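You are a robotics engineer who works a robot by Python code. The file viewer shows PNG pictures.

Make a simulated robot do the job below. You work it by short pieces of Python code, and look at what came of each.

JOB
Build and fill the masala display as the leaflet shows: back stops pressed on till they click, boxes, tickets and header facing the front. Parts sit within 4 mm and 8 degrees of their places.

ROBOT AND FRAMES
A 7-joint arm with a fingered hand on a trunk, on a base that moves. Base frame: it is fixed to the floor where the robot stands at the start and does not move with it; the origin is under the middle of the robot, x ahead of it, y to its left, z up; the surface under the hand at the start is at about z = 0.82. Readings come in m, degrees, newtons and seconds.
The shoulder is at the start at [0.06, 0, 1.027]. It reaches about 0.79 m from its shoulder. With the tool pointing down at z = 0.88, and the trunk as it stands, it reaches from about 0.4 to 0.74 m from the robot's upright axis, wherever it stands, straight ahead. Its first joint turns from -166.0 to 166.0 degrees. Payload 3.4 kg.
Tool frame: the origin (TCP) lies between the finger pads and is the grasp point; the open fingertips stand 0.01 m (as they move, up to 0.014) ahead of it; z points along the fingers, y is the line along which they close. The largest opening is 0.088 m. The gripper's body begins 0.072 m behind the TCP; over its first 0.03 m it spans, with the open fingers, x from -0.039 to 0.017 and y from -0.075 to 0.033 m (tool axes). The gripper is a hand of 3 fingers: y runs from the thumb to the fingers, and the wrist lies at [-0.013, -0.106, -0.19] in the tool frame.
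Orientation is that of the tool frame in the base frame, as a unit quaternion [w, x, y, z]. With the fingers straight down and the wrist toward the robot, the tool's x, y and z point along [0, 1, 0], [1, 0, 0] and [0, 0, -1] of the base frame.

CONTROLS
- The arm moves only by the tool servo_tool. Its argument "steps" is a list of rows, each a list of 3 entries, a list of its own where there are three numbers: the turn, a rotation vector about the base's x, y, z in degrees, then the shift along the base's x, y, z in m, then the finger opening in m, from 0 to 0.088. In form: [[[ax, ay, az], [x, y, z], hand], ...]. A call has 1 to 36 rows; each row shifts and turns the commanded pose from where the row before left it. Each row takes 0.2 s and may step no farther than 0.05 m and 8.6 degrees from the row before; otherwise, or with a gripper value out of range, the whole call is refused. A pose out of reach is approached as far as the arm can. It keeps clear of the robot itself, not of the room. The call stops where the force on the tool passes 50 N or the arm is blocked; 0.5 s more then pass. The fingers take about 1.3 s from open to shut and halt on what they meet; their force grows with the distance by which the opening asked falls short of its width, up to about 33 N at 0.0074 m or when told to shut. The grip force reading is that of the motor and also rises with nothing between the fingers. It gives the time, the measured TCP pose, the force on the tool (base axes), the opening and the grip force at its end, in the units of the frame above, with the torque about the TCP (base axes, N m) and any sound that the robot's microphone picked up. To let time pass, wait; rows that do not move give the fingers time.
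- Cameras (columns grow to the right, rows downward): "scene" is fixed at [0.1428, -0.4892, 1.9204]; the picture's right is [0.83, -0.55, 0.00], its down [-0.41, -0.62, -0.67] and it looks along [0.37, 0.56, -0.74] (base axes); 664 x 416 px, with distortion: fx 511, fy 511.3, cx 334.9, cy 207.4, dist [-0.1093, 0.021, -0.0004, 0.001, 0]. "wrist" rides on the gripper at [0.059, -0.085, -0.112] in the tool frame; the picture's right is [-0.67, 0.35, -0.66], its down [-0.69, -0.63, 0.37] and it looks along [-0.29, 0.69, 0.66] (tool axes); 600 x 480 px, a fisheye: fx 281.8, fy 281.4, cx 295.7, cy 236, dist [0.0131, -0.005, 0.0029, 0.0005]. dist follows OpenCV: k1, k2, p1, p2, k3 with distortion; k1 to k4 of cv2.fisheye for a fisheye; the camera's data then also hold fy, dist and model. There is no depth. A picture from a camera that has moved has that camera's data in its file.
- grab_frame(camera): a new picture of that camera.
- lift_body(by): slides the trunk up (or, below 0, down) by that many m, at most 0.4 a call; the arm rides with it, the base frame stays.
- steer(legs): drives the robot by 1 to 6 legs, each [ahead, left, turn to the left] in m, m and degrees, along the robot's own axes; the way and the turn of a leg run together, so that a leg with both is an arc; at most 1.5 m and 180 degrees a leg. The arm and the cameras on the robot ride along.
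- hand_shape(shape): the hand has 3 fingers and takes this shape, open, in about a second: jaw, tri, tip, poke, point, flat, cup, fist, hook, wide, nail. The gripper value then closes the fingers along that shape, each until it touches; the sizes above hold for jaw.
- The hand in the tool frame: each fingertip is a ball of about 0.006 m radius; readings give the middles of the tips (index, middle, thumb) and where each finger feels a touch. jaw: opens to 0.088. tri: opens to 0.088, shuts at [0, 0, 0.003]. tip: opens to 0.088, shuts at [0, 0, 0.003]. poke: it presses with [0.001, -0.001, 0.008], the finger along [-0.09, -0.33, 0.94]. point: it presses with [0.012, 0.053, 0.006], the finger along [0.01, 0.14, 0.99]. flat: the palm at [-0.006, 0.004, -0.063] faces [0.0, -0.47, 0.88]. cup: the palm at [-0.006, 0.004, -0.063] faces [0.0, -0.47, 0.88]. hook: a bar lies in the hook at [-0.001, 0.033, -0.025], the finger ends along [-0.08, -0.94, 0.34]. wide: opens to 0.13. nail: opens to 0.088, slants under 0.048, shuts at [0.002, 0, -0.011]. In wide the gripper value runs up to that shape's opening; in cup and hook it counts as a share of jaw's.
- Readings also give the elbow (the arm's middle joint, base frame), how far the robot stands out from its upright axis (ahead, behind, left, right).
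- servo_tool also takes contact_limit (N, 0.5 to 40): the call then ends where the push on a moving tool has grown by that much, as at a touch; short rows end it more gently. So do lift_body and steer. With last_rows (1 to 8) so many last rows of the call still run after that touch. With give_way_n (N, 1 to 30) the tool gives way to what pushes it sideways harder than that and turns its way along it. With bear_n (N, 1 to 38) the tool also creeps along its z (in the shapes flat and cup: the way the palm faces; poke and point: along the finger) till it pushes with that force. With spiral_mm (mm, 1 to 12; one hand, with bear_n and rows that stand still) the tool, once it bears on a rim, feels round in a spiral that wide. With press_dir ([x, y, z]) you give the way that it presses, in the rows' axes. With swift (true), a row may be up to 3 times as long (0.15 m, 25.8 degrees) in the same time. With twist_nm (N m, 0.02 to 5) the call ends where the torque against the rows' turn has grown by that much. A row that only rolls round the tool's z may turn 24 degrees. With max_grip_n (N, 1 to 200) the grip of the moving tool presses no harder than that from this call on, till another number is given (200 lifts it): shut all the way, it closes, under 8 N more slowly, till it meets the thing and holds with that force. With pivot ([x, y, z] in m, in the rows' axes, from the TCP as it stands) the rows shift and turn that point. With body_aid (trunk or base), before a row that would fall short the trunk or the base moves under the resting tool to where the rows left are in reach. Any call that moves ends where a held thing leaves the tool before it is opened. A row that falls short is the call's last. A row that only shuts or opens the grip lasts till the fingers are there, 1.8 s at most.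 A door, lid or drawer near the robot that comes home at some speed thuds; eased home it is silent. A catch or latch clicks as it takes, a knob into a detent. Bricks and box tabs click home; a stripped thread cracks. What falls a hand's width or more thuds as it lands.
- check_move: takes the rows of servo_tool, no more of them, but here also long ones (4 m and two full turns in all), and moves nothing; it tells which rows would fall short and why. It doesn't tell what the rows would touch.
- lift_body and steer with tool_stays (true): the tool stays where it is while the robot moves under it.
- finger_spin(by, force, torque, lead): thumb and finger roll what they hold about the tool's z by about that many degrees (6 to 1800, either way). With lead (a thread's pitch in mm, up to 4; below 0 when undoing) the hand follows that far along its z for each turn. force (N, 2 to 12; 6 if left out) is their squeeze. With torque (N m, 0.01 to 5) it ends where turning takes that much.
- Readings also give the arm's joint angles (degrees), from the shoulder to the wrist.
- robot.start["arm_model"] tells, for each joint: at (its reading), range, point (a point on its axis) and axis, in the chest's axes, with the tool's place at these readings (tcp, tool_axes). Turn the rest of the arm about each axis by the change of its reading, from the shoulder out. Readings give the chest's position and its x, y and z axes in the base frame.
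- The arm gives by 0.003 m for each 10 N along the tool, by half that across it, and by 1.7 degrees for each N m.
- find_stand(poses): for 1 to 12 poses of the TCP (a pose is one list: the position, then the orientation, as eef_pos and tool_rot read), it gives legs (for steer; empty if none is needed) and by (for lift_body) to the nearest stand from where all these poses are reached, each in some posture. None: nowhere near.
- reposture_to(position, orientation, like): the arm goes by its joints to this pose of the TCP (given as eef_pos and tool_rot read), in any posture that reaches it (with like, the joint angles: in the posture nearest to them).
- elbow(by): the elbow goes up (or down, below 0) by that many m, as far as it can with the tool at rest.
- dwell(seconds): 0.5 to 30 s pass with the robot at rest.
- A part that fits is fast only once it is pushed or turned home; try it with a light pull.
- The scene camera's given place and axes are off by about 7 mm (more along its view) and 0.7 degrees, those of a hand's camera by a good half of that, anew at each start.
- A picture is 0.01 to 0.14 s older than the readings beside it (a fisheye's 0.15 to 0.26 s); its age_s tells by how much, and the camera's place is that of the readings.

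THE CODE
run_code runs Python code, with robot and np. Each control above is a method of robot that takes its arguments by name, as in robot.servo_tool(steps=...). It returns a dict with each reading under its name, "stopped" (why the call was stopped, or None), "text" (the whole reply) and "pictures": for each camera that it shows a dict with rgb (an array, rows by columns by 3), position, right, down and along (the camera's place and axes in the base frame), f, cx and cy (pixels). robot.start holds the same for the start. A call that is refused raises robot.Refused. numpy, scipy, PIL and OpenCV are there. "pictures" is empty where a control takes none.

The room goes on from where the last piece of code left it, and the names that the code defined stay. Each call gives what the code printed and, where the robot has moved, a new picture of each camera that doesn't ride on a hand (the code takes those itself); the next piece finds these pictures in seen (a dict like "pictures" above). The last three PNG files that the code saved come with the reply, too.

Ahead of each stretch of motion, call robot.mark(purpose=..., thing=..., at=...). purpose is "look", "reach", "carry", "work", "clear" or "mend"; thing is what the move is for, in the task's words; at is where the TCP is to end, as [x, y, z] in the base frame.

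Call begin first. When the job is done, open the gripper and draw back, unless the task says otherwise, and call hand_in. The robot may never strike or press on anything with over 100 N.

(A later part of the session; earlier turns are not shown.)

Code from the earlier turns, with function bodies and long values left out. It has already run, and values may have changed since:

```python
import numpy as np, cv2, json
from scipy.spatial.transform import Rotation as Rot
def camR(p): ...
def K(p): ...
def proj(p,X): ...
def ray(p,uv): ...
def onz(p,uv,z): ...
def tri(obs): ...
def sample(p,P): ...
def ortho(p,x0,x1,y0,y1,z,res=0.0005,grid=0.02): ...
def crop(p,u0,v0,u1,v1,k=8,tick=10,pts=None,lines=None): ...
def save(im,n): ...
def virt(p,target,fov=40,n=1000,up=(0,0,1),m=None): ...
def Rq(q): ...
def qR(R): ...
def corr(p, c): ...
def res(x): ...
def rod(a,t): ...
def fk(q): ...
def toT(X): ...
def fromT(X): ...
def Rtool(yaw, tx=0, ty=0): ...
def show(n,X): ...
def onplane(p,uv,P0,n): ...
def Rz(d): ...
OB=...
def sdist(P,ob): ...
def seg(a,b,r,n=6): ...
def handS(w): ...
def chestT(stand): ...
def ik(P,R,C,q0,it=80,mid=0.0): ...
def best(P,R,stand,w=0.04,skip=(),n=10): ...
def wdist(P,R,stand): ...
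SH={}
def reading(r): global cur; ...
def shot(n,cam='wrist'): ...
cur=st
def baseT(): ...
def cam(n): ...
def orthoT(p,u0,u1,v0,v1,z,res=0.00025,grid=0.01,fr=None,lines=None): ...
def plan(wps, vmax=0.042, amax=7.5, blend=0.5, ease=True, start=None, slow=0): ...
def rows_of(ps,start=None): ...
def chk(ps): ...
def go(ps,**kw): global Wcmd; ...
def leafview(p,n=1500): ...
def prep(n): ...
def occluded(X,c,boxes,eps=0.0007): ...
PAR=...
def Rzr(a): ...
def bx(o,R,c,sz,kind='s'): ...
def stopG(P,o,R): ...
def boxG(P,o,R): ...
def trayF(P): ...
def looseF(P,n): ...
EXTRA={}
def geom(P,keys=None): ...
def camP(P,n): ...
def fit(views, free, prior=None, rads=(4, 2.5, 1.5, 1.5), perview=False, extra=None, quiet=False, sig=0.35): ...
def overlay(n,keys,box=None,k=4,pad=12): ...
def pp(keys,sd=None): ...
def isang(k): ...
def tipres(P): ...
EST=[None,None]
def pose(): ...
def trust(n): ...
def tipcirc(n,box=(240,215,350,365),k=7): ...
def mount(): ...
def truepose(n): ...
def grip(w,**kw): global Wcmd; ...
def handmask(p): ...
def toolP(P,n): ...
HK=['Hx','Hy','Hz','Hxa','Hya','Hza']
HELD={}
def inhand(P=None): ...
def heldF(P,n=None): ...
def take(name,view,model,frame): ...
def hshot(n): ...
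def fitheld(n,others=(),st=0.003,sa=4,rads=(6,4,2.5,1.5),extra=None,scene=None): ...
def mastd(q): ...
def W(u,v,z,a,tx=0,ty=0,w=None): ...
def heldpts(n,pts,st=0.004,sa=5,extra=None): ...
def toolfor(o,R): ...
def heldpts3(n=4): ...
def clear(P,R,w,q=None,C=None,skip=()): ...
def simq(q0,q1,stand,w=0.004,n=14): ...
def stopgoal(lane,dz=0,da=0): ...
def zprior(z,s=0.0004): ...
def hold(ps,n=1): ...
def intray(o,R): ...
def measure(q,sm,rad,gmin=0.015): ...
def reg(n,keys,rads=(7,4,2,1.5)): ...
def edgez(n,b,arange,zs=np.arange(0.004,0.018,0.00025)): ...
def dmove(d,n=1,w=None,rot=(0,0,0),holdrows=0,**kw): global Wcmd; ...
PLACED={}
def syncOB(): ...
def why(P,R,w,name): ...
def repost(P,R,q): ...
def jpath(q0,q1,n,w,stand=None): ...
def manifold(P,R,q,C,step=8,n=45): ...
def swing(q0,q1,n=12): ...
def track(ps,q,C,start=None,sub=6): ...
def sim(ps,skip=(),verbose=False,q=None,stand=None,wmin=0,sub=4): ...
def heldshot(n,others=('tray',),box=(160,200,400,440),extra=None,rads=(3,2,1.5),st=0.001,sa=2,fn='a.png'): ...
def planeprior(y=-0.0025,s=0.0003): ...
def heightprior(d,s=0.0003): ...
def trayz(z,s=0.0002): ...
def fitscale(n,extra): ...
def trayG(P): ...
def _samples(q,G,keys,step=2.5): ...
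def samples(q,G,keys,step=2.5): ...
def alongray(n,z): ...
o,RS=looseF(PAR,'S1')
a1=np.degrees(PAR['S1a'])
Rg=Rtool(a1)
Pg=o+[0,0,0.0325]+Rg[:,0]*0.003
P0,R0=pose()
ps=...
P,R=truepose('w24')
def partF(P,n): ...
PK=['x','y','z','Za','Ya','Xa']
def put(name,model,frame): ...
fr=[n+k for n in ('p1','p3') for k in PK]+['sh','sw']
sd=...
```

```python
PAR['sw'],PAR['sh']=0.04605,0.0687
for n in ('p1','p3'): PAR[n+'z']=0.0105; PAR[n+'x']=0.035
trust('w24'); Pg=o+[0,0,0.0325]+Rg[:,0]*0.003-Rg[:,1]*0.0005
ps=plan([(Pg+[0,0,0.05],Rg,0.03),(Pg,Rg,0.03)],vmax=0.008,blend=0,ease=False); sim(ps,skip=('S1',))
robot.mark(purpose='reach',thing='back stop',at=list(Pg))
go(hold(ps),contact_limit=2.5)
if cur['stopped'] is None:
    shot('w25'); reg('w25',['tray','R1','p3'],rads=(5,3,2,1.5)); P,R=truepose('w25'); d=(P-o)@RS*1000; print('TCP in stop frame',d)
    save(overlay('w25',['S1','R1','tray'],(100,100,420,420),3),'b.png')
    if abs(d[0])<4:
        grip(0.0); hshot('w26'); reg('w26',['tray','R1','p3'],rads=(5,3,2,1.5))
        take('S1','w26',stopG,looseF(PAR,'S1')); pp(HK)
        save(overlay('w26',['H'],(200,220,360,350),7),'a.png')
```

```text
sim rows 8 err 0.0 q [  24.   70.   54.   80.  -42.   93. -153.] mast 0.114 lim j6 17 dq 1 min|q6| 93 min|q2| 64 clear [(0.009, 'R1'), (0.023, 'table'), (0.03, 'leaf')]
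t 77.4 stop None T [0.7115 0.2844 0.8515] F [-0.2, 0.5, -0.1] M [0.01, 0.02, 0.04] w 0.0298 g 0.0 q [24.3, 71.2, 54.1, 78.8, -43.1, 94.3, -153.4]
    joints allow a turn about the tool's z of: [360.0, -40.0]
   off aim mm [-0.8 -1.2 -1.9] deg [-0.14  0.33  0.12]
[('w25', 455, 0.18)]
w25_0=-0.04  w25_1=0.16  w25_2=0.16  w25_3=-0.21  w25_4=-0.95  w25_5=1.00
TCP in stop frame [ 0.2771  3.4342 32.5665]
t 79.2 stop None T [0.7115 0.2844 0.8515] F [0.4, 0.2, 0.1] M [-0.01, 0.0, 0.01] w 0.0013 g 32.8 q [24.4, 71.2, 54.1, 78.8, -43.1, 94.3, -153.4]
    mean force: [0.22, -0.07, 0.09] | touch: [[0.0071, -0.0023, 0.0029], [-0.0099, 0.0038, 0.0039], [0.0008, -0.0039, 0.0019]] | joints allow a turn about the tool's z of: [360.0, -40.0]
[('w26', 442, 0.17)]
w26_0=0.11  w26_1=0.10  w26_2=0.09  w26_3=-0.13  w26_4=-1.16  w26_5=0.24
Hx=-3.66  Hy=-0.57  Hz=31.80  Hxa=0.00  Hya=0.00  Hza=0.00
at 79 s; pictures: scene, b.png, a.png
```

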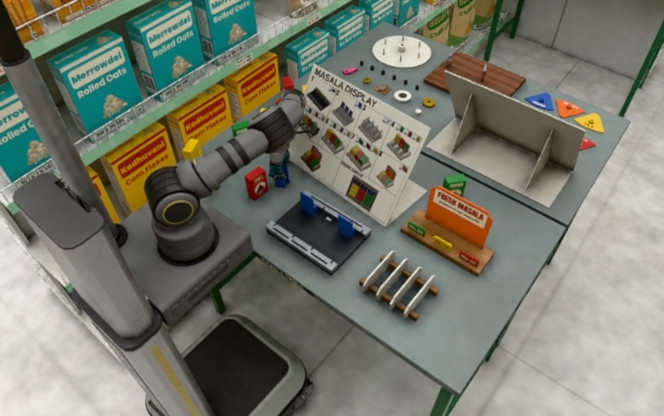

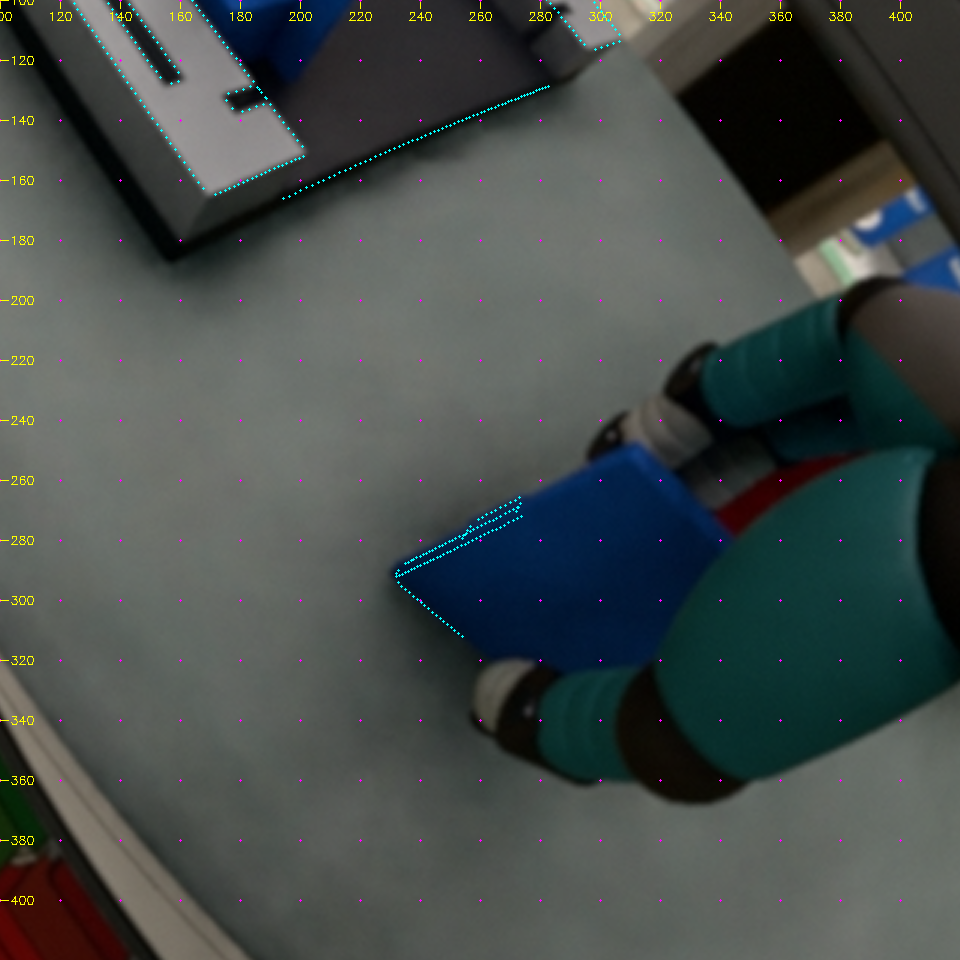

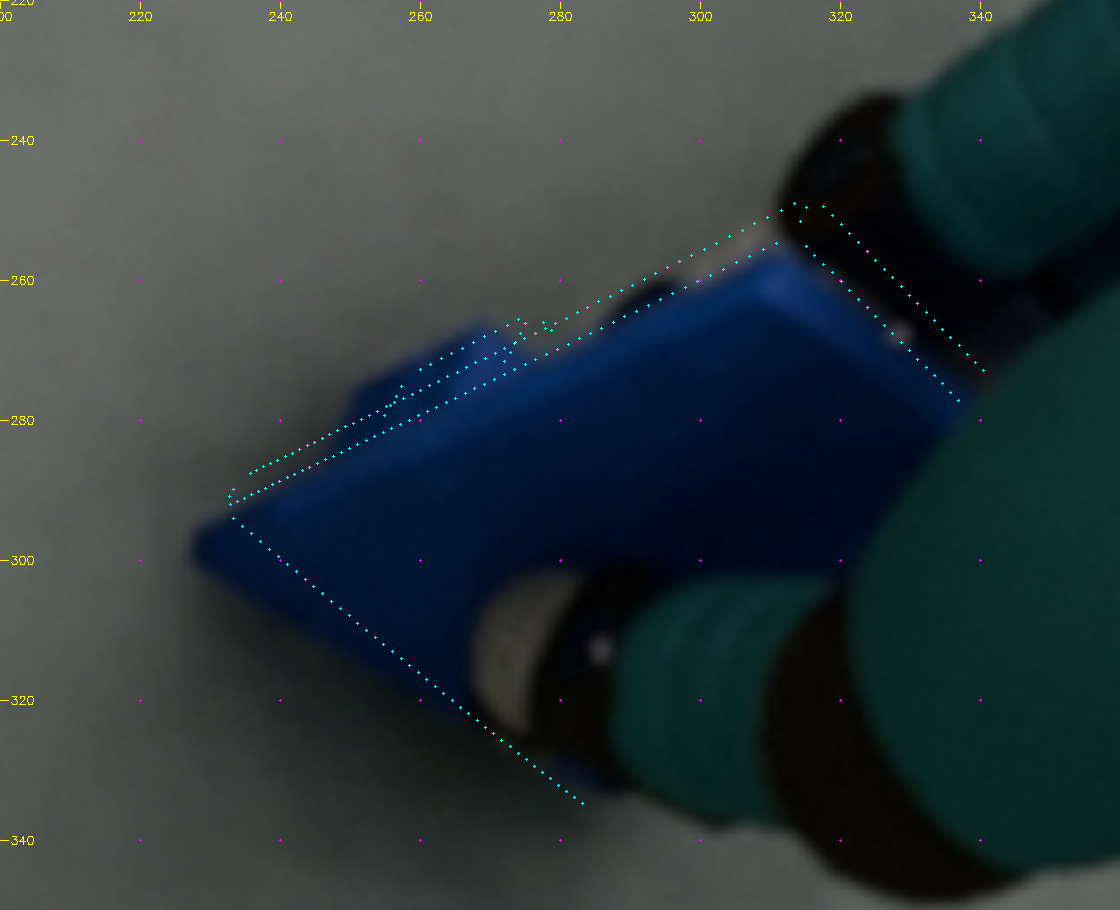

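```python
t,w_,h=PAR['stt']/2,PAR['sw']/2,PAR['sh']
heldpts('w26',[((-t,w_,0),(227.5,300)),((-t,-w_,0),(287,334)),((t,w_,h),(311.5,255)),((-t,w_,h),(308.3,261.3)),((t+PAR['fd'],PAR['fw']/2,PAR['fh']),(268.5,265.8))],st=0.003,sa=15)
fitheld('w26',rads=(2,1.5),st=0.0015,extra=heightprior(0.0312))
save(overlay('w26',['H'],(200,220,360,350),7),'a.png'); print(cur['fingertips'])
trust('w26'); P0,R0=pose()
Pp,Rp=toolfor(*stopgoal(0,0.085)); ya=np.degrees(np.arctan2(*toT(Rp[:,1])[1::-1])); print(toT(Pp),ya)
ps=plan([(P0+[0,0,0.09],R0,0.0),W(0.71,0.22,0.965,130),W(0.71,0.13,0.965,60),(Pp,Rp,0.0),toolfor(*stopgoal(0,0.02))+(0.0,)],slow=1); sim(ps,verbose=True)
```

```text
Hx=-3.49  Hy=-2.33  Hz=31.68  Hxa=-0.53  Hya=0.36  Hza=9.23
[ 0.2 -0.  -0.1  0.1 -0.8 -0.2  0.7  0.3  0.1 -0.1]
[('w26', 121, 0.27)]
Hx=-3.00(0.18)  Hy=-3.00(0.30)  Hz=31.13(0.29)  Hxa=-0.15(0.23)  Hya=0.44(0.22)  Hza=9.12(0.47)
held origin T [0.7138 0.2883 0.8215] rot(T) [-160.92    0.45   -0.12]
[[0.0085, 0.0001, 0.003], [-0.0089, 0.0076, 0.0035], [-0.0013, -0.0077, 0.0021]]
[0.6681 0.0786 0.9468] -9.14501925989942
[0.712 0.285 0.876] [  26.   68.   56.   81.  -41.   96. -153.] 0.0001 [(0.016, 'R1'), (0.024, 'H-table')]
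[0.712 0.285 0.917] [  27.   64.   59.   82.  -39.  100. -152.] 0.0001 [(0.026, 'H-R1'), (0.033, 'R1')]
[0.711 0.281 0.942] [  29.   61.   60.   82.  -36.  101. -150.] 0.0001 [(0.027, 'H-R1'), (0.047, 'R1')]
[0.711 0.273 0.947] [  32.   60.   60.   82.  -33.  100. -146.] 0.0001 [(0.031, 'H-R1'), (0.052, 'R1')]
[0.711 0.265 0.949] [  34.   59.   60.   82.  -30.   99. -142.] 0.0001 [(0.035, 'H-R1'), (0.057, 'R1')]
[0.711 0.257 0.952] [  37.   58.   60.   83.  -27.   96. -138.] 0.0001 [(0.041, 'H-R1'), (0.062, 'R1')]
[0.711 0.249 0.955] [  40.   57.   60.   84.  -24.   94. -134.] 0.0001 [(0.047, 'H-R1'), (0.068, 'R1')]
[0.711 0.241 0.958] [  44.   56.   60.   85.  -21.   91. -130.] 0.0001 [(0.054, 'H-R1'), (0.073, 'H-p3')]
[0.71  0.233 0.961] [  47.   55.   60.   87.  -18.   89. -127.] 0.0001 [(0.061, 'H-R1'), (0.067, 'H-p3')]
[0.71  0.225 0.963] [  50.   53.   60.   89.  -16.   86. -123.] 0.0001 [(0.062, 'H-p3'), (0.069, 'H-R1')]
[0.71  0.216 0.965] [  54.   52.   60.   90.  -13.   82. -120.] 0.0001 [(0.057, 'H-p3'), (0.077, 'H-R1')]
[0.71  0.206 0.965] [  57.   51.   59.   92.  -11.   79. -117.] 0.0001 [(0.052, 'H-p3'), (0.078, 'p3')]
[0.71  0.197 0.965] [  60.   49.   59.   94.   -8.   75. -114.] 0.0001 [(0.048, 'H-p3'), (0.074, 'p3')]
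[0.71  0.187 0.965] [  63.   47.   59.   97.   -6.   72. -111.] 0.0001 [(0.044, 'H-p3'), (0.07, 'p3')]
[0.71  0.177 0.965] [  67.   46.   59.   99.   -4.   68. -108.] 0.0001 [(0.042, 'H-p3'), (0.068, 'p3')]
[0.71  0.168 0.965] [  70.   44.   59.  101.   -1.   64. -105.] 0.0001 [(0.041, 'H-p3'), (0.067, 'p3')]
[0.71  0.158 0.965] [  73.   42.   58.  103.    1.   60. -102.] 0.0001 [(0.041, 'H-p3'), (0.067, 'p3')]
[0.71  0.149 0.965] [  76.   40.   58.  106.    4.   56. -100.] 0.0001 [(0.041, 'H-p3'), (0.067, 'p3')]
[0.71  0.139 0.965] [ 78.  38.  58. 108.   6.  52. -97.] 0.0001 [(0.041, 'H-p3'), (0.068, 'p3')]
[0.709 0.13  0.965] [ 81.  36.  58. 111.   9.  47. -94.] 0.0001 [(0.04, 'H-p3'), (0.067, 'p3')]
[0.705 0.124 0.963] [ 84.  34.  59. 115.  12.  42. -92.] 0.0002 [(0.037, 'H-p3'), (0.063, 'p3')]
[0.701 0.118 0.961] [ 87.  31.  60. 118.  16.  37. -90.] 0.0002 [(0.034, 'H-p3'), (0.059, 'p3')]
[0.696 0.113 0.959] [ 91.  29.  61. 122.  20.  32. -88.] 0.0002 [(0.03, 'H-p3'), (0.056, 'p3')]
[0.691 0.107 0.957] [ 94.  26.  63. 126.  24.  27. -86.] 0.0 [(0.028, 'H-p3'), (0.053, 'p3')]
[0.687 0.102 0.955] [ 97.  24.  65. 129.  28.  22. -84.] 0.0 [(0.025, 'H-p3'), (0.051, 'p3')]
[0.682 0.096 0.953] [100.  22.  67. 132.  32.  18. -82.] 0.0 [(0.023, 'H-p3'), (0.049, 'H-p1')]
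[0.678 0.091 0.951] [103.  20.  69. 135.  36.  13. -80.] 0.0 [(0.023, 'H-p3'), (0.04, 'H-p1')]
[0.673 0.085 0.949] [106.  19.  72. 137.  40.   8. -77.] 0.0 [(0.023, 'H-p3'), (0.032, 'H-p1')]
[0.669 0.08  0.942] [105.  19.  72. 139.  42.   2. -75.] 0.0001 [(0.021, 'H-p3'), (0.024, 'H-p1')]
[0.668 0.079 0.921] [101.  25.  67. 140.  41.  -5. -76.] 0.0 [(0.02, 'H-p1'), (0.02, 'H-p3')]
[0.668 0.079 0.901] [ 98.  32.  64. 140.  39. -10. -77.] 0.0 [(0.02, 'H-p1'), (0.02, 'H-p3')]
[0.668 0.079 0.888] [ 96.  36.  62. 140.  37. -13. -78.] 0.0001 [(0.01, 'H-railB'), (0.02, 'H-p1')]
[0.668 0.079 0.882] [ 96.  38.  61. 139.  36. -15. -79.] 0.0001 [(0.004, 'H-railB'), (0.02, 'H-p1')]
sim rows 33 err 0.0002 q [ 96.  38.  61. 139.  36. -15. -79.] mast 0.114 lim j4 7 dq 7 min|q6| 0 min|q2| 19 clear [(0.004, 'H-railB'), (0.016, 'R1'), (0.02, 'H-p1'), (0.02, 'H-p3')]
at 79 s; pictures: a.png
```

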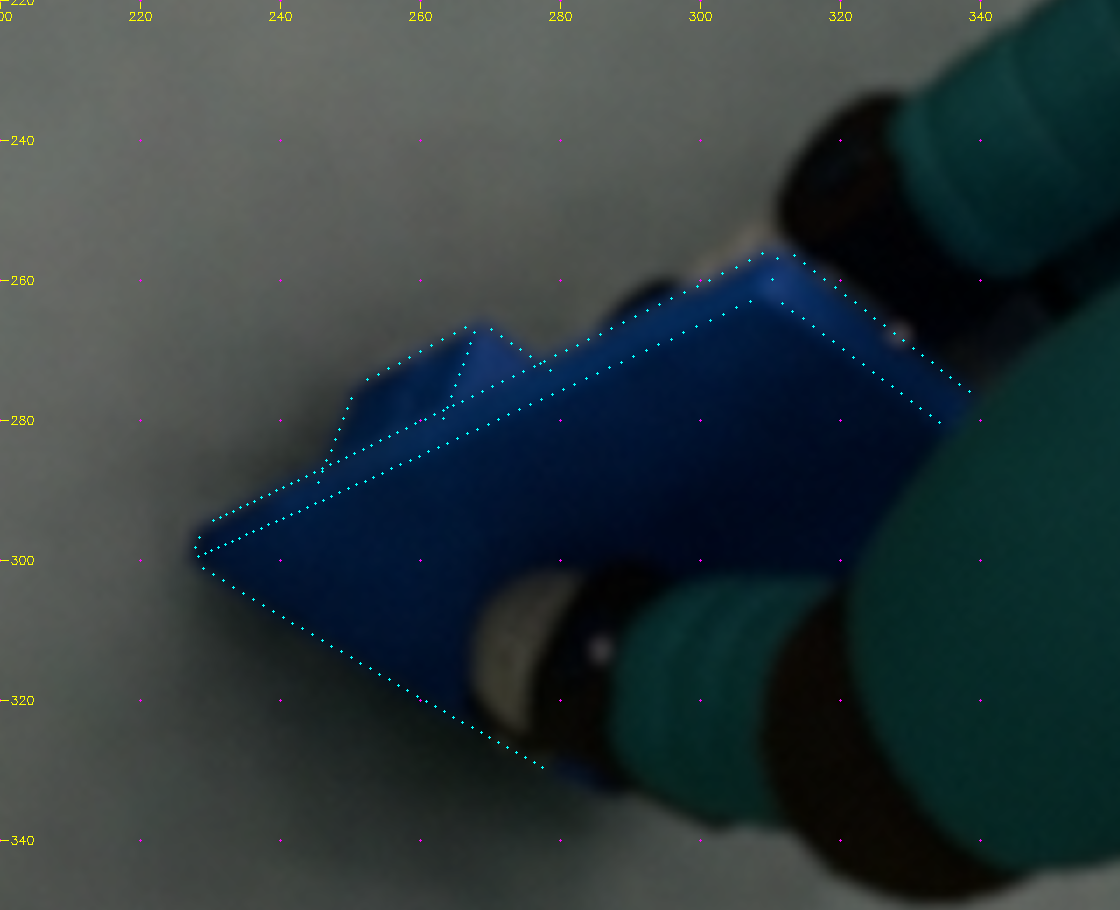

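```python
PAR['Hya']+=np.radians(3); PAR['Hy']-=0.0015
Pp,Rp=toolfor(*stopgoal(0,0.085)); Pq,Rq_=toolfor(*stopgoal(0,0.028))
ps=hold(plan([(P0+[0,0,0.09],R0,0.0),W(0.71,0.22,0.965,130),W(0.71,0.13,0.965,60),(Pp,Rp,0.0),(Pq,Rq_,0.0)],slow=1)); sim(ps); print(len(ps))
robot.mark(purpose='carry',thing='back stop',at=list(Pq))
go(ps); hshot('w27'); reg('w27',['tray','p3'])
save(overlay('w27',['H','tray','p3'],(120,180,360,360),6),'a.png'); print(cur['fingertips'])
```

```text
sim rows 34 err 0.0002 q [103.  42.  66. 141.  35. -17. -82.] mast 0.114 lim j4 5 dq 7 min|q6| 1 min|q2| 24 clear [(0.011, 'H-railB'), (0.016, 'R1'), (0.019, 'H-p3'), (0.02, 'H-p1')]
34
t 86.5 stop None T [0.6687 0.0782 0.8899] F [0.0, -0.4, 0.5] M [-0.02, 0.03, -0.01] w 0.0 g 33.4 q [100.5, 40.0, 64.7, 140.2, 33.7, -15.3, -78.7]
    touch: [[0.004, -0.0004, 0.0031], [-0.0115, 0.0021, 0.002], [0.0002, -0.0035, 0.0023]] | joints allow a turn about the tool's z of: [360.0, -210.0]
   off aim mm [ 0.8 -0.3 -0.1] deg [0.15 0.24 0.16]
[('w27', 502, 0.17)]
w27_0=-0.02  w27_1=-0.23  w27_2=0.01  w27_3=-0.80  w27_4=0.78  w27_5=-1.31
[[0.0043, 0.0017, 0.0019], [-0.0108, 0.0052, 0.0019], [-0.0013, -0.0077, 0.0021]]
at 87 s; pictures: scene, a.png
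```

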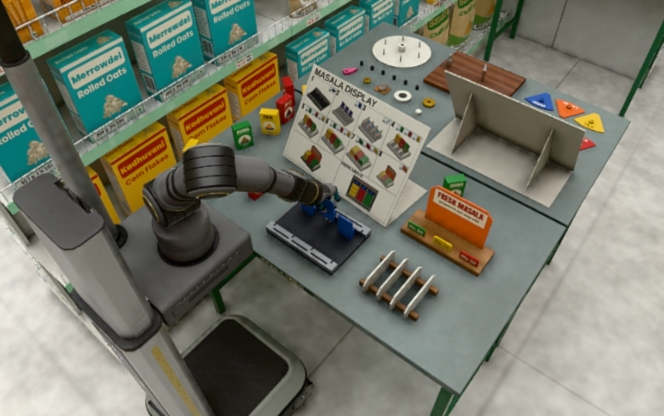

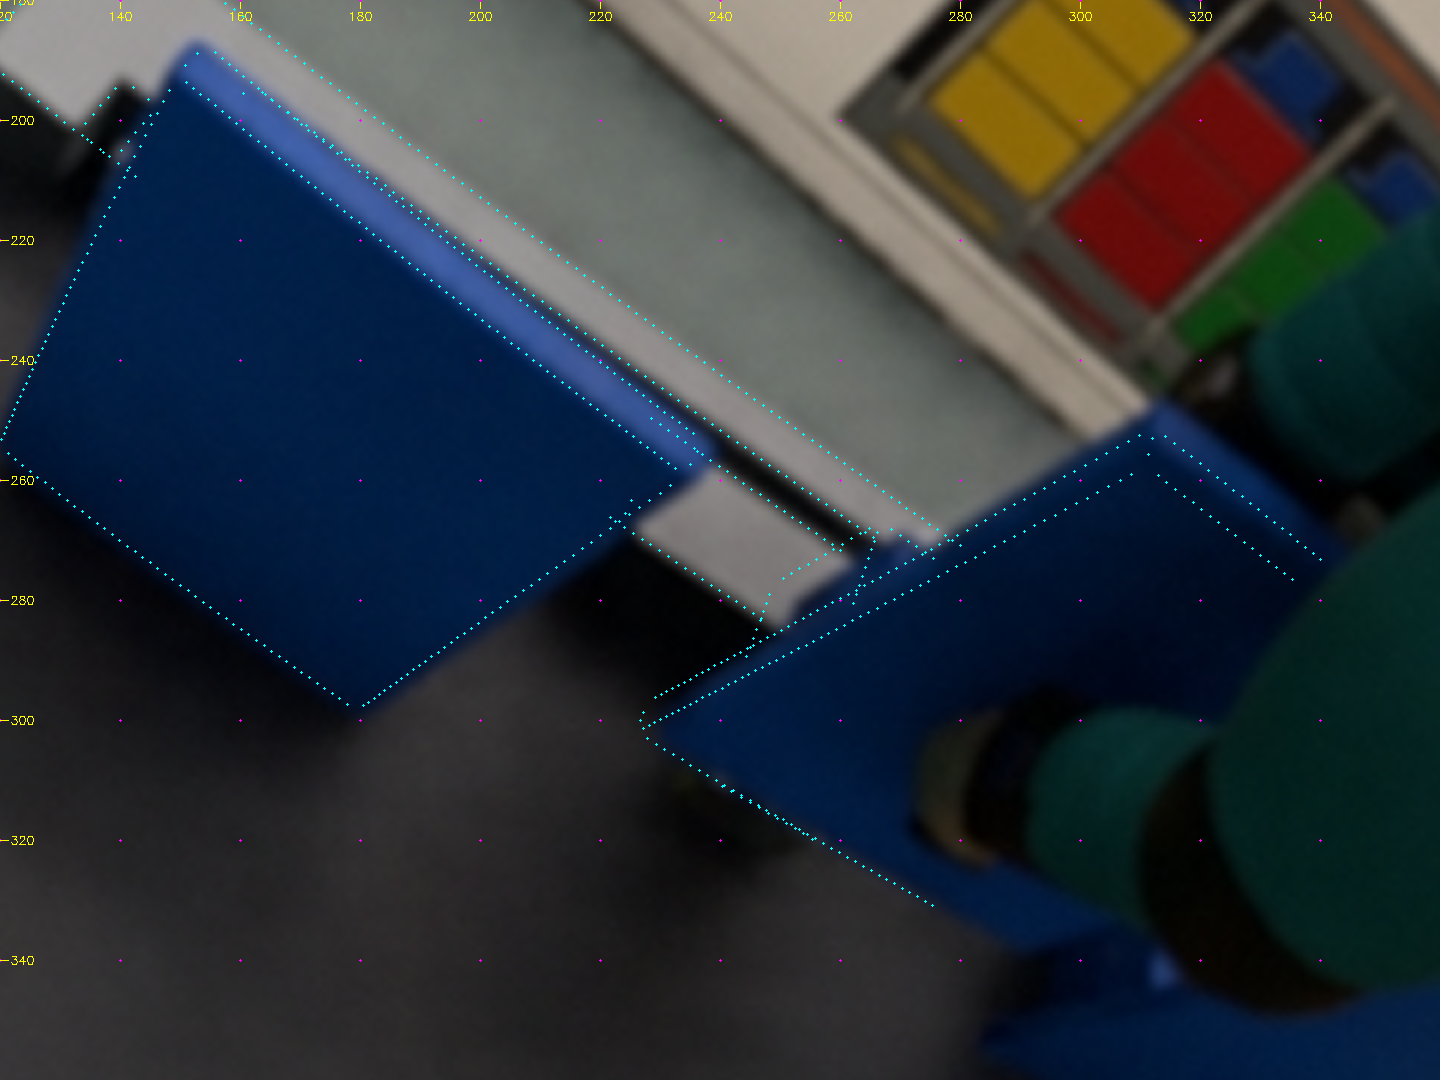

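```python
reg('w27',['tray'],rads=(3,2,1.5,1.5))
fr=['p3'+k for k in PK]+['sh','sw','stt']; pri={k:(PAR[k],np.radians(1.5) if isang(k) else 0.003) for k in fr}; pri['p3z']=(0.0103,0.0003)
sd=fit({'w27':['p3'],'w24':['p3'],'w25':['p3']},fr,pri,rads=(4,2,1.5)); pp(fr,sd)
t,w_,h=PAR['stt']/2,PAR['sw']/2,PAR['sh']
heldpts('w27',[((-t,w_,0),(228.5,303)),((-t,-w_,0),(291,339)),((t,w_,h),(313.5,246.5)),((-t,w_,h),(310.5,252.5)),((t+PAR['fd'],PAR['fw']/2,PAR['fh']),(269,268.5))],st=0.003,sa=10,extra=heightprior(0.0312))
fitheld('w27',rads=(2,1.5),st=0.003); intray(*heldF(PAR)); o_,R_=inhand(); print((-o_)@R_*1000)
fitheld('w27',rads=(2,1.5),st=0.003,extra=heightprior(0.0318)); intray(*heldF(PAR))
save(overlay('w27',['H','tray','p3'],(120,180,360,360),6),'a.png')
```

```text
[('w27', 372, 0.12)]
w27_0=-0.05  w27_1=0.05  w27_2=0.02  w27_3=-0.49  w27_4=0.82  w27_5=-1.31
[('w27', 162, 0.24), ('w24', 124, 0.19), ('w25', 141, 0.24)]
p3x=33.97(0.10)  p3y=66.22(0.10)  p3z=11.46(0.12)  p3Za=-2.45(0.15)  p3Ya=0.08(0.10)  p3Xa=0.10(0.12)  sh=69.27(0.14)  sw=46.88(0.12)  stt=3.47(0.09)
Hx=-5.57  Hy=-4.22  Hz=30.59  Hxa=-2.54  Hya=4.86  Hza=7.96
[ 0.4  0.4 -0.8 -0.3 -1.  -0.1  0.7 -0.   0.4  0.1]
[('w27', 106, 0.28)]
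Hx=-4.41(0.43)  Hy=-5.40(0.68)  Hz=27.89(1.25)  Hxa=-2.47(0.31)  Hya=3.69(0.54)  Hza=8.05(0.46)
held origin T [0.6645 0.0759 0.8617] rot(T) [-1.02  0.75 -1.91]
in tray mm [34.4 -0.3 40.8] ypr [-1.04  0.75 -1.91]
[ 3.8824  2.5111 28.3703]
[('w27', 104, 0.31)]
Hx=-5.71(0.19)  Hy=-3.57(0.24)  Hz=31.29(0.31)  Hxa=-1.91(0.20)  Hya=4.96(0.24)  Hza=7.12(0.46)
held origin T [0.6663 0.0744 0.8584] rot(T) [-1.93  1.97 -1.25]
in tray mm [36.2 -1.8 37.5] ypr [-1.95  1.97 -1.25]
at 87 s; pictures: a.png
```

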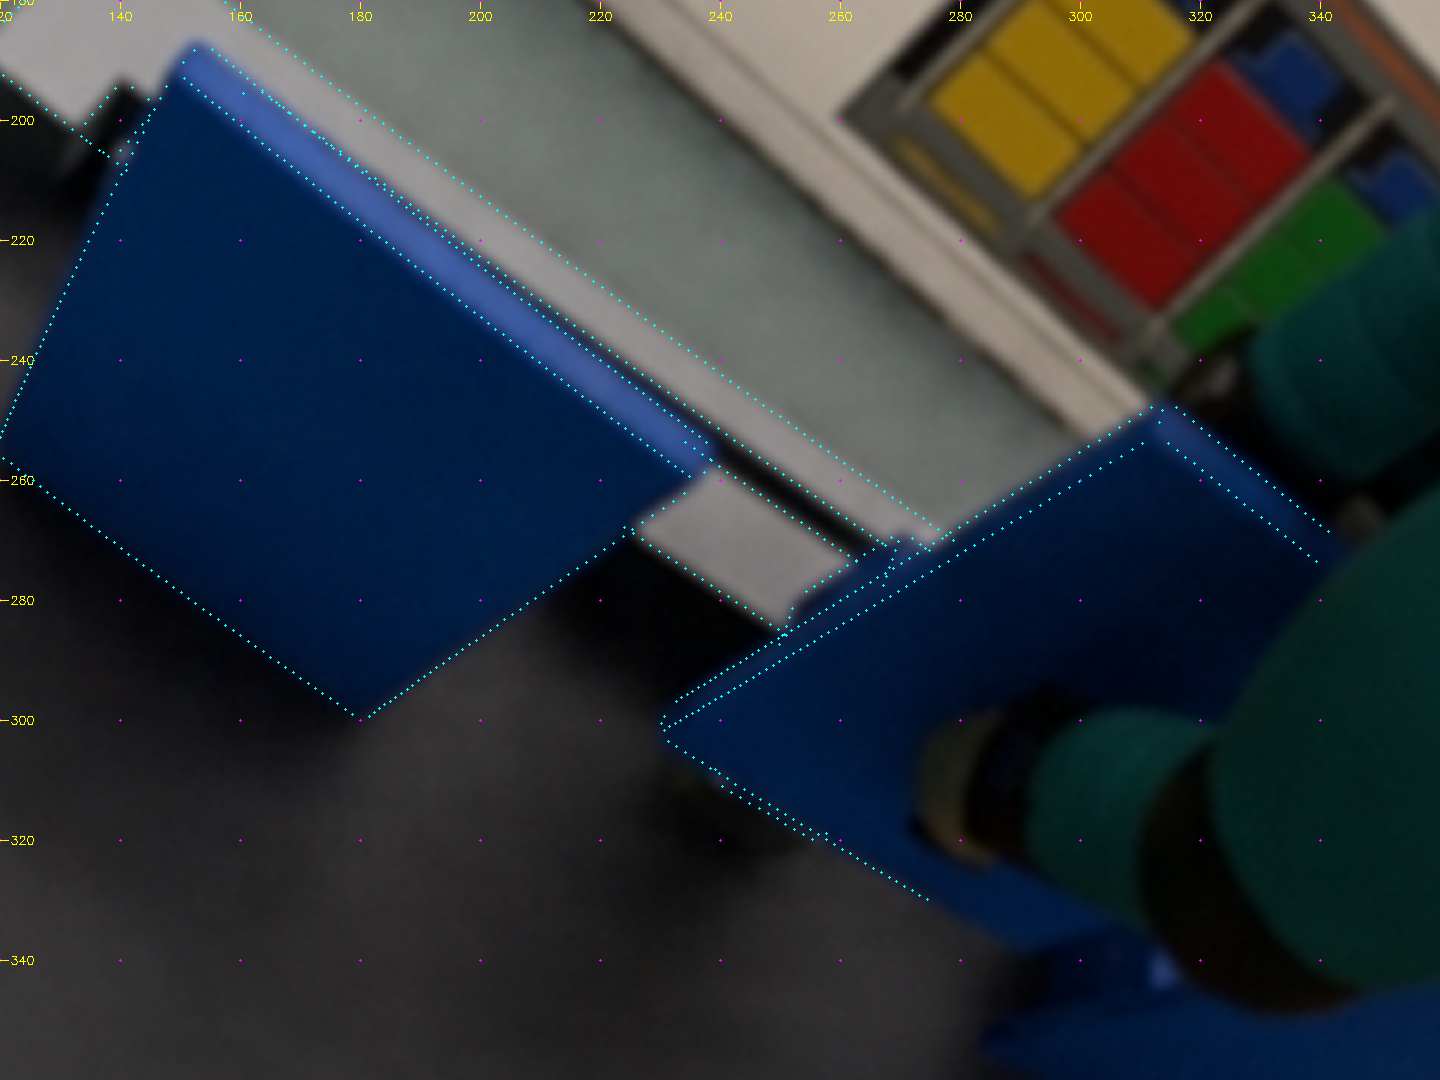

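```python
keepH=dict(HELD); keepP={k:PAR[k] for k in HK}; EXp1=EXTRA.pop('p1'); HELD['R0']=np.array([[0,1,0],[1,0,0],[0,0,-1.]])
PAR.update(zip(HK,[0.002,-0.007,0.03,0.005,0.12,0.05])); fitheld('w11',rads=(2,1.5,1.5),st=0.004); intray(*heldF(PAR)); alongray('w11',0.0114)
HELD.update(keepH); PAR.update(keepP); EXTRA['p1']=EXp1
PAR['p1z']=0.0114; PAR['p1x']=0.0342
fitheld('w27',rads=(2,1.5),st=0.003,extra=heightprior(0.0297)); intray(*heldF(PAR)); trust('w27')
def stopgoal(lane,dz=0,da=0):
    o,R=trayF(PAR); return o+R@np.array([0.0341+da,lane*PAR['pitch'],0.0114+dz]),R
Pq,Rq_=toolfor(*stopgoal(0,0.0145))
ps=hold(plan([(Pq,Rq_,0.0)],vmax=0.008,amax=1.2)); sim(ps)
robot.mark(purpose='carry',thing='back stop',at=list(Pq))
go(ps); hshot('w28'); reg('w28',['tray','p3']); fitheld('w28',rads=(3,2,1.5),st=0.003,extra=heightprior(0.0297)); intray(*heldF(PAR))
save(overlay('w28',['H','tray','p3'],(120,160,360,360),6),'a.png')
```

```text
[('w11', 116, 0.21)]
Hx=2.59(0.34)  Hy=-8.00(0.56)  Hz=28.07(1.07)  Hxa=0.19(0.28)  Hya=6.36(0.59)  Hza=2.92(0.51)
held origin T [0.6627 0.0116 0.8346] rot(T) [-0.5  -1.37 -0.2 ]
in tray mm [ 32.6 -64.6  13.7] ypr [-0.52 -1.37 -0.2 ]
in tray mm [ 34.2 -65.8  11.4] ypr [-0.52 -1.37 -0.2 ]
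[('w27', 106, 0.37)]
Hx=-4.87(0.20)  Hy=-4.73(0.24)  Hz=29.20(0.30)  Hxa=-2.22(0.20)  Hya=4.19(0.22)  Hza=7.71(0.49)
held origin T [0.6651 0.0754 0.8604] rot(T) [-1.36  1.22 -1.62]
in tray mm [35.  -0.8 39.6] ypr [-1.37  1.22 -1.62]
sim rows 5 err 0.0001 q [103.  46.  63. 140.  29. -16. -80.] mast 0.114 lim j4 6 dq 2 min|q6| 15 min|q2| 41 clear [(0.004, 'H-railB'), (0.016, 'H-tray'), (0.019, 'H-p1'), (0.019, 'H-p3')]
t 88.3 stop None T [0.6684 0.0793 0.8755] F [-0.5, 1.0, 0.2] M [-0.01, 0.01, -0.01] w 0.0 g 32.8 q [101.7, 46.1, 63.0, 139.5, 28.8, -15.7, -80.0]
    touch: [[0.0036, -0.0007, 0.003], [-0.011, 0.0024, 0.0018], [-0.0001, -0.0041, 0.0015]] | joints allow a turn about the tool's z of: [360.0, -210.0]
   off aim mm [ 1.3 -0.1 -0.9] deg [-0.16 -0.1   0.14]
[('w28', 464, 0.13)]
w28_0=0.16  w28_1=-0.01  w28_2=-0.06  w28_3=0.67  w28_4=0.11  w28_5=-0.97
[('w28', 112, 0.33)]
Hx=-4.76(0.20)  Hy=-4.99(0.22)  Hz=29.18(0.30)  Hxa=-2.28(0.20)  Hya=4.44(0.20)  Hza=7.62(0.47)
held origin T [0.6648 0.0761 0.8475] rot(T) [-0.    0.13 -0.06]
in tray mm [34.7 -0.1 26.7] ypr [-0.02  0.13 -0.06]
at 88 s; pictures: scene, a.png
```

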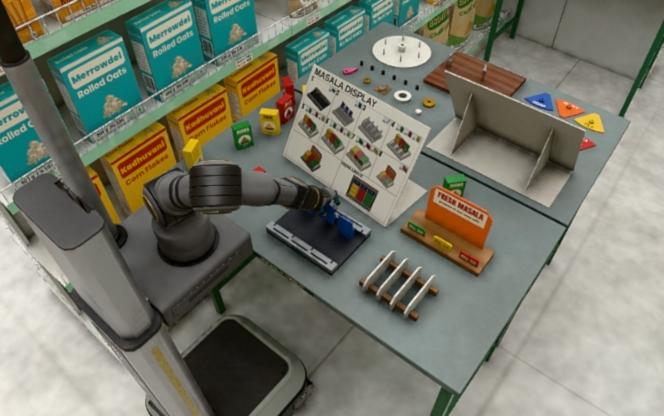

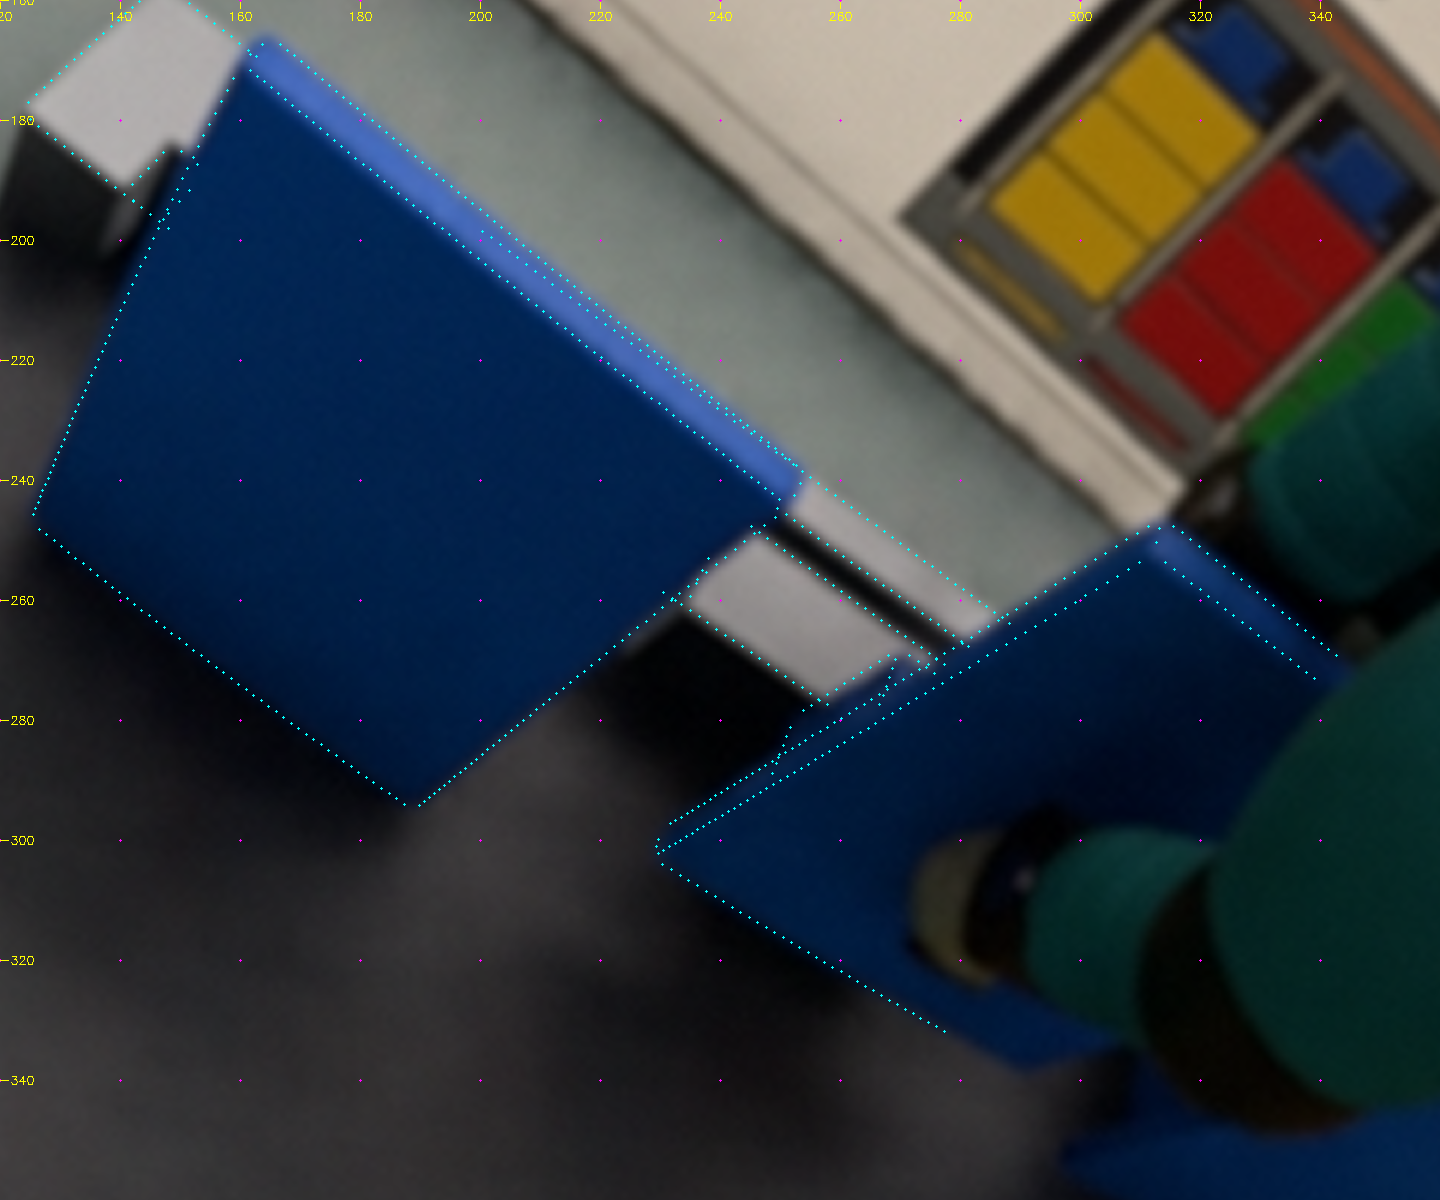

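```python
robot.mark(purpose='work',thing='back stop',at=list(toolfor(*stopgoal(0))[0]))
rows=[[[0,0,0.],[float(x) for x in fromT([-0.0010,0.0004,-0.0005])],0.0],[[0,0,0],[0,0,-0.001],0.0]]+[[[0,0,0],[0,0,-0.0024],0.0]]*8
reading(robot.servo_tool(steps=rows,contact_limit=7))
hshot('w29'); reg('w29',['tray','p3'],rads=(4,2,1.5,1.5)); fitheld('w29',rads=(3,2,1.5),st=0.003,extra=heightprior(0.0303)); intray(*heldF(PAR))
```

```text
t 89.9 stop stopped in row 6: the force on the tool changed by as much as was asked; the commanded pose now lies on the row's line, as far along as the tool got T [0.6671 0.0798 0.8743] F [0.3, -0.5, 3.0] M [0.02, 0.0, 0.0] w 0.0 g 32.9 q [101.6, 46.8, 62.5, 139.5, 28.0, -16.2, -79.9]
    touch: [[0.0048, 0.0004, 0.0028], [-0.0112, 0.0019, 0.0018], [-0.0003, -0.0038, 0.0027]] | joints allow a turn about the tool's z of: [360.0, -210.0] | stopped in row 6: the force on the tool changed by as much as was asked; the commanded pose now lies on the row's line, as far along as the tool got
[('w29', 463, 0.13)]
w29_0=0.09  w29_1=0.00  w29_2=-0.00  w29_3=0.43  w29_4=1.26  w29_5=-0.48
[('w29', 117, 0.28)]
Hx=-5.05(0.21)  Hy=-4.46(0.21)  Hz=29.77(0.30)  Hxa=-1.91(0.21)  Hya=4.54(0.21)  Hza=8.15(0.44)
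held origin T [0.6648 0.0768 0.8439] rot(T) [0.53 0.16 0.3 ]
in tray mm [34.8  0.6 23. ] ypr [0.52 0.16 0.3 ]
at 90 s; pictures: scene
```

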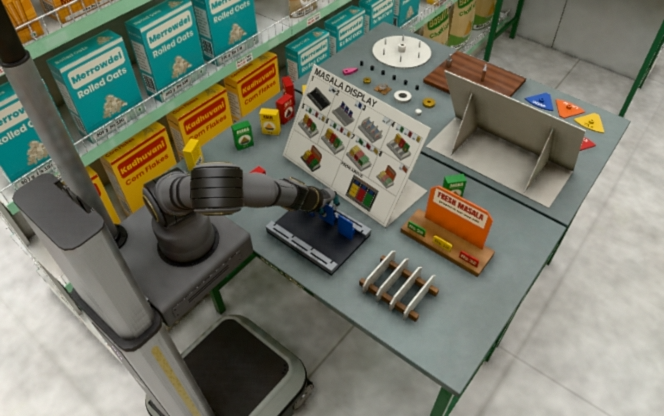

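```python
robot.mark(purpose='work',thing='back stop',at=list(toolfor(*stopgoal(0))[0]))
rows=[[[0,0,0.],[float(x) for x in fromT([-0.0005,0,0.0032])],0.0],[[0,0,-0.3],[float(x) for x in fromT([-0.0011,-0.0002,0])],0.0],[[0,0,0],[0,0,-0.0008],0.0]]+[[[0,0,0],[0,0,-0.0024],0.0]]*8
reading(robot.servo_tool(steps=rows,contact_limit=7))
hshot('w30'); reg('w30',['tray','p3'],rads=(4,2,1.5,1.5)); fitheld('w30',rads=(3,2,1.5),st=0.003,extra=heightprior(0.031)); intray(*heldF(PAR))
```

```text
t 92.7 stop stopped in row 11: the force on the tool changed by as much as was asked; the commanded pose now lies on the row's line, as far along as the tool got T [0.6653 0.0794 0.8635] F [2.4, 0.8, 2.4] M [-0.02, -0.01, -0.02] w 0.0 g 32.9 q [100.9, 49.7, 60.8, 139.4, 25.7, -18.5, -79.7]
    touch: [[0.0039, 0.0001, 0.0028], [-0.0113, 0.002, 0.0013], [-0.0012, -0.0046, 0.0018]] | joints allow a turn about the tool's z of: [360.0, -210.0] | heard: snap | stopped in row 11: the force on the tool changed by as much as was asked; the commanded pose now lies on the row's line, as far along as the tool got
[('w30', 477, 0.16)]
w30_0=0.04  w30_1=-0.05  w30_2=0.01  w30_3=0.50  w30_4=0.17  w30_5=-1.30
[('w30', 118, 0.29)]
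Hx=-5.62(0.18)  Hy=-3.80(0.24)  Hz=30.54(0.30)  Hxa=-1.80(0.21)  Hya=4.47(0.22)  Hza=8.69(0.45)
held origin T [0.6641 0.0764 0.8322] rot(T) [0.63 0.02 0.33]
in tray mm [34.   0.2 11.4] ypr [0.61 0.02 0.33]
at 93 s; pictures: scene
```

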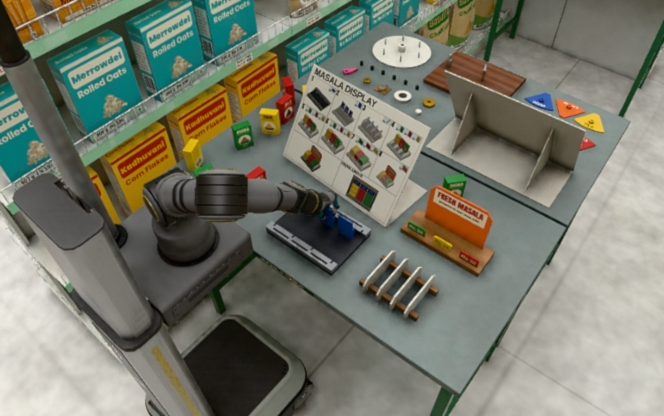

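```python
robot.mark(purpose='work',thing='back stop',at=list(cur['eef_pos']))
dmove([0.0004,0,-0.004],3,holdrows=2,contact_limit=14); dmove([0,0,0.0066],3,holdrows=2)
put('p2',stopG,stopgoal(0)); shot('s30','scene')
def vertview(p,v,u0,u1,z0,z1,res=0.0002):
    us=np.arange(u0,u1,res); zs=np.arange(z1,z0,-res)
    im=sample(p,fromT(np.stack(np.broadcast_arrays(us[None,:],v,zs[:,None]),-1))).copy()
    for u in np.arange(np.ceil(u0/.01)*.01,u1,.01):
        c=int(round((u-u0)/res)); cv2.putText(im,'%d'%round(u*1000),(c-12,12),0,0.4,(255,255,0),1)
        for z in np.arange(np.ceil(z0/.01)*.01,z1,.01): r_=int(round((z1-z)/res)); cv2.circle(im,(c,r_),1,(255,0,255),-1); cv2.putText(im,'%d'%round(z*1000),(2,r_+4),0,0.4,(255,255,0),1)
    return im
save(crop(cam('s30'),350,240,450,330,12,10),'a.png')
save(np.hstack([crop(SH['w9'],295,365,445,480,6),crop(SH['w11'],330,350,480,465,6)]),'b.png')
save(crop(SH['w13'],450,110,540,200,10),'c.png')
```

```text
t 93.8 stop None T [0.6664 0.0797 0.8624] F [2.1, -0.4, 12.4] M [0.01, 0.02, 0.02] w 0.0 g 32.9 q [100.7, 50.1, 60.6, 139.3, 25.3, -18.7, -79.6]
    mean force: [1.93, 0.47, 12.1] | touch: [[0.0033, -0.0012, 0.0035], [-0.0115, 0.0021, 0.0015], [-0.0008, -0.0027, 0.0023]] | joints allow a turn about the tool's z of: [360.0, -210.0]
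t 94.9 stop None T [0.6659 0.0802 0.8629] F [2.2, 1.3, -4.2] M [0.04, -0.01, 0.01] w 0.0 g 32.9 q [100.9, 49.4, 60.9, 139.5, 25.6, -18.3, -79.3]
    mean force: [2.11, 0.34, -3.56] | touch: [[0.0037, -0.0007, 0.0026], [-0.0111, 0.0025, 0.002], [-0.0019, -0.0032, 0.002]] | joints allow a turn about the tool's z of: [360.0, -210.0]
at 95 s; pictures: scene, a.png, b.png, c.png
```

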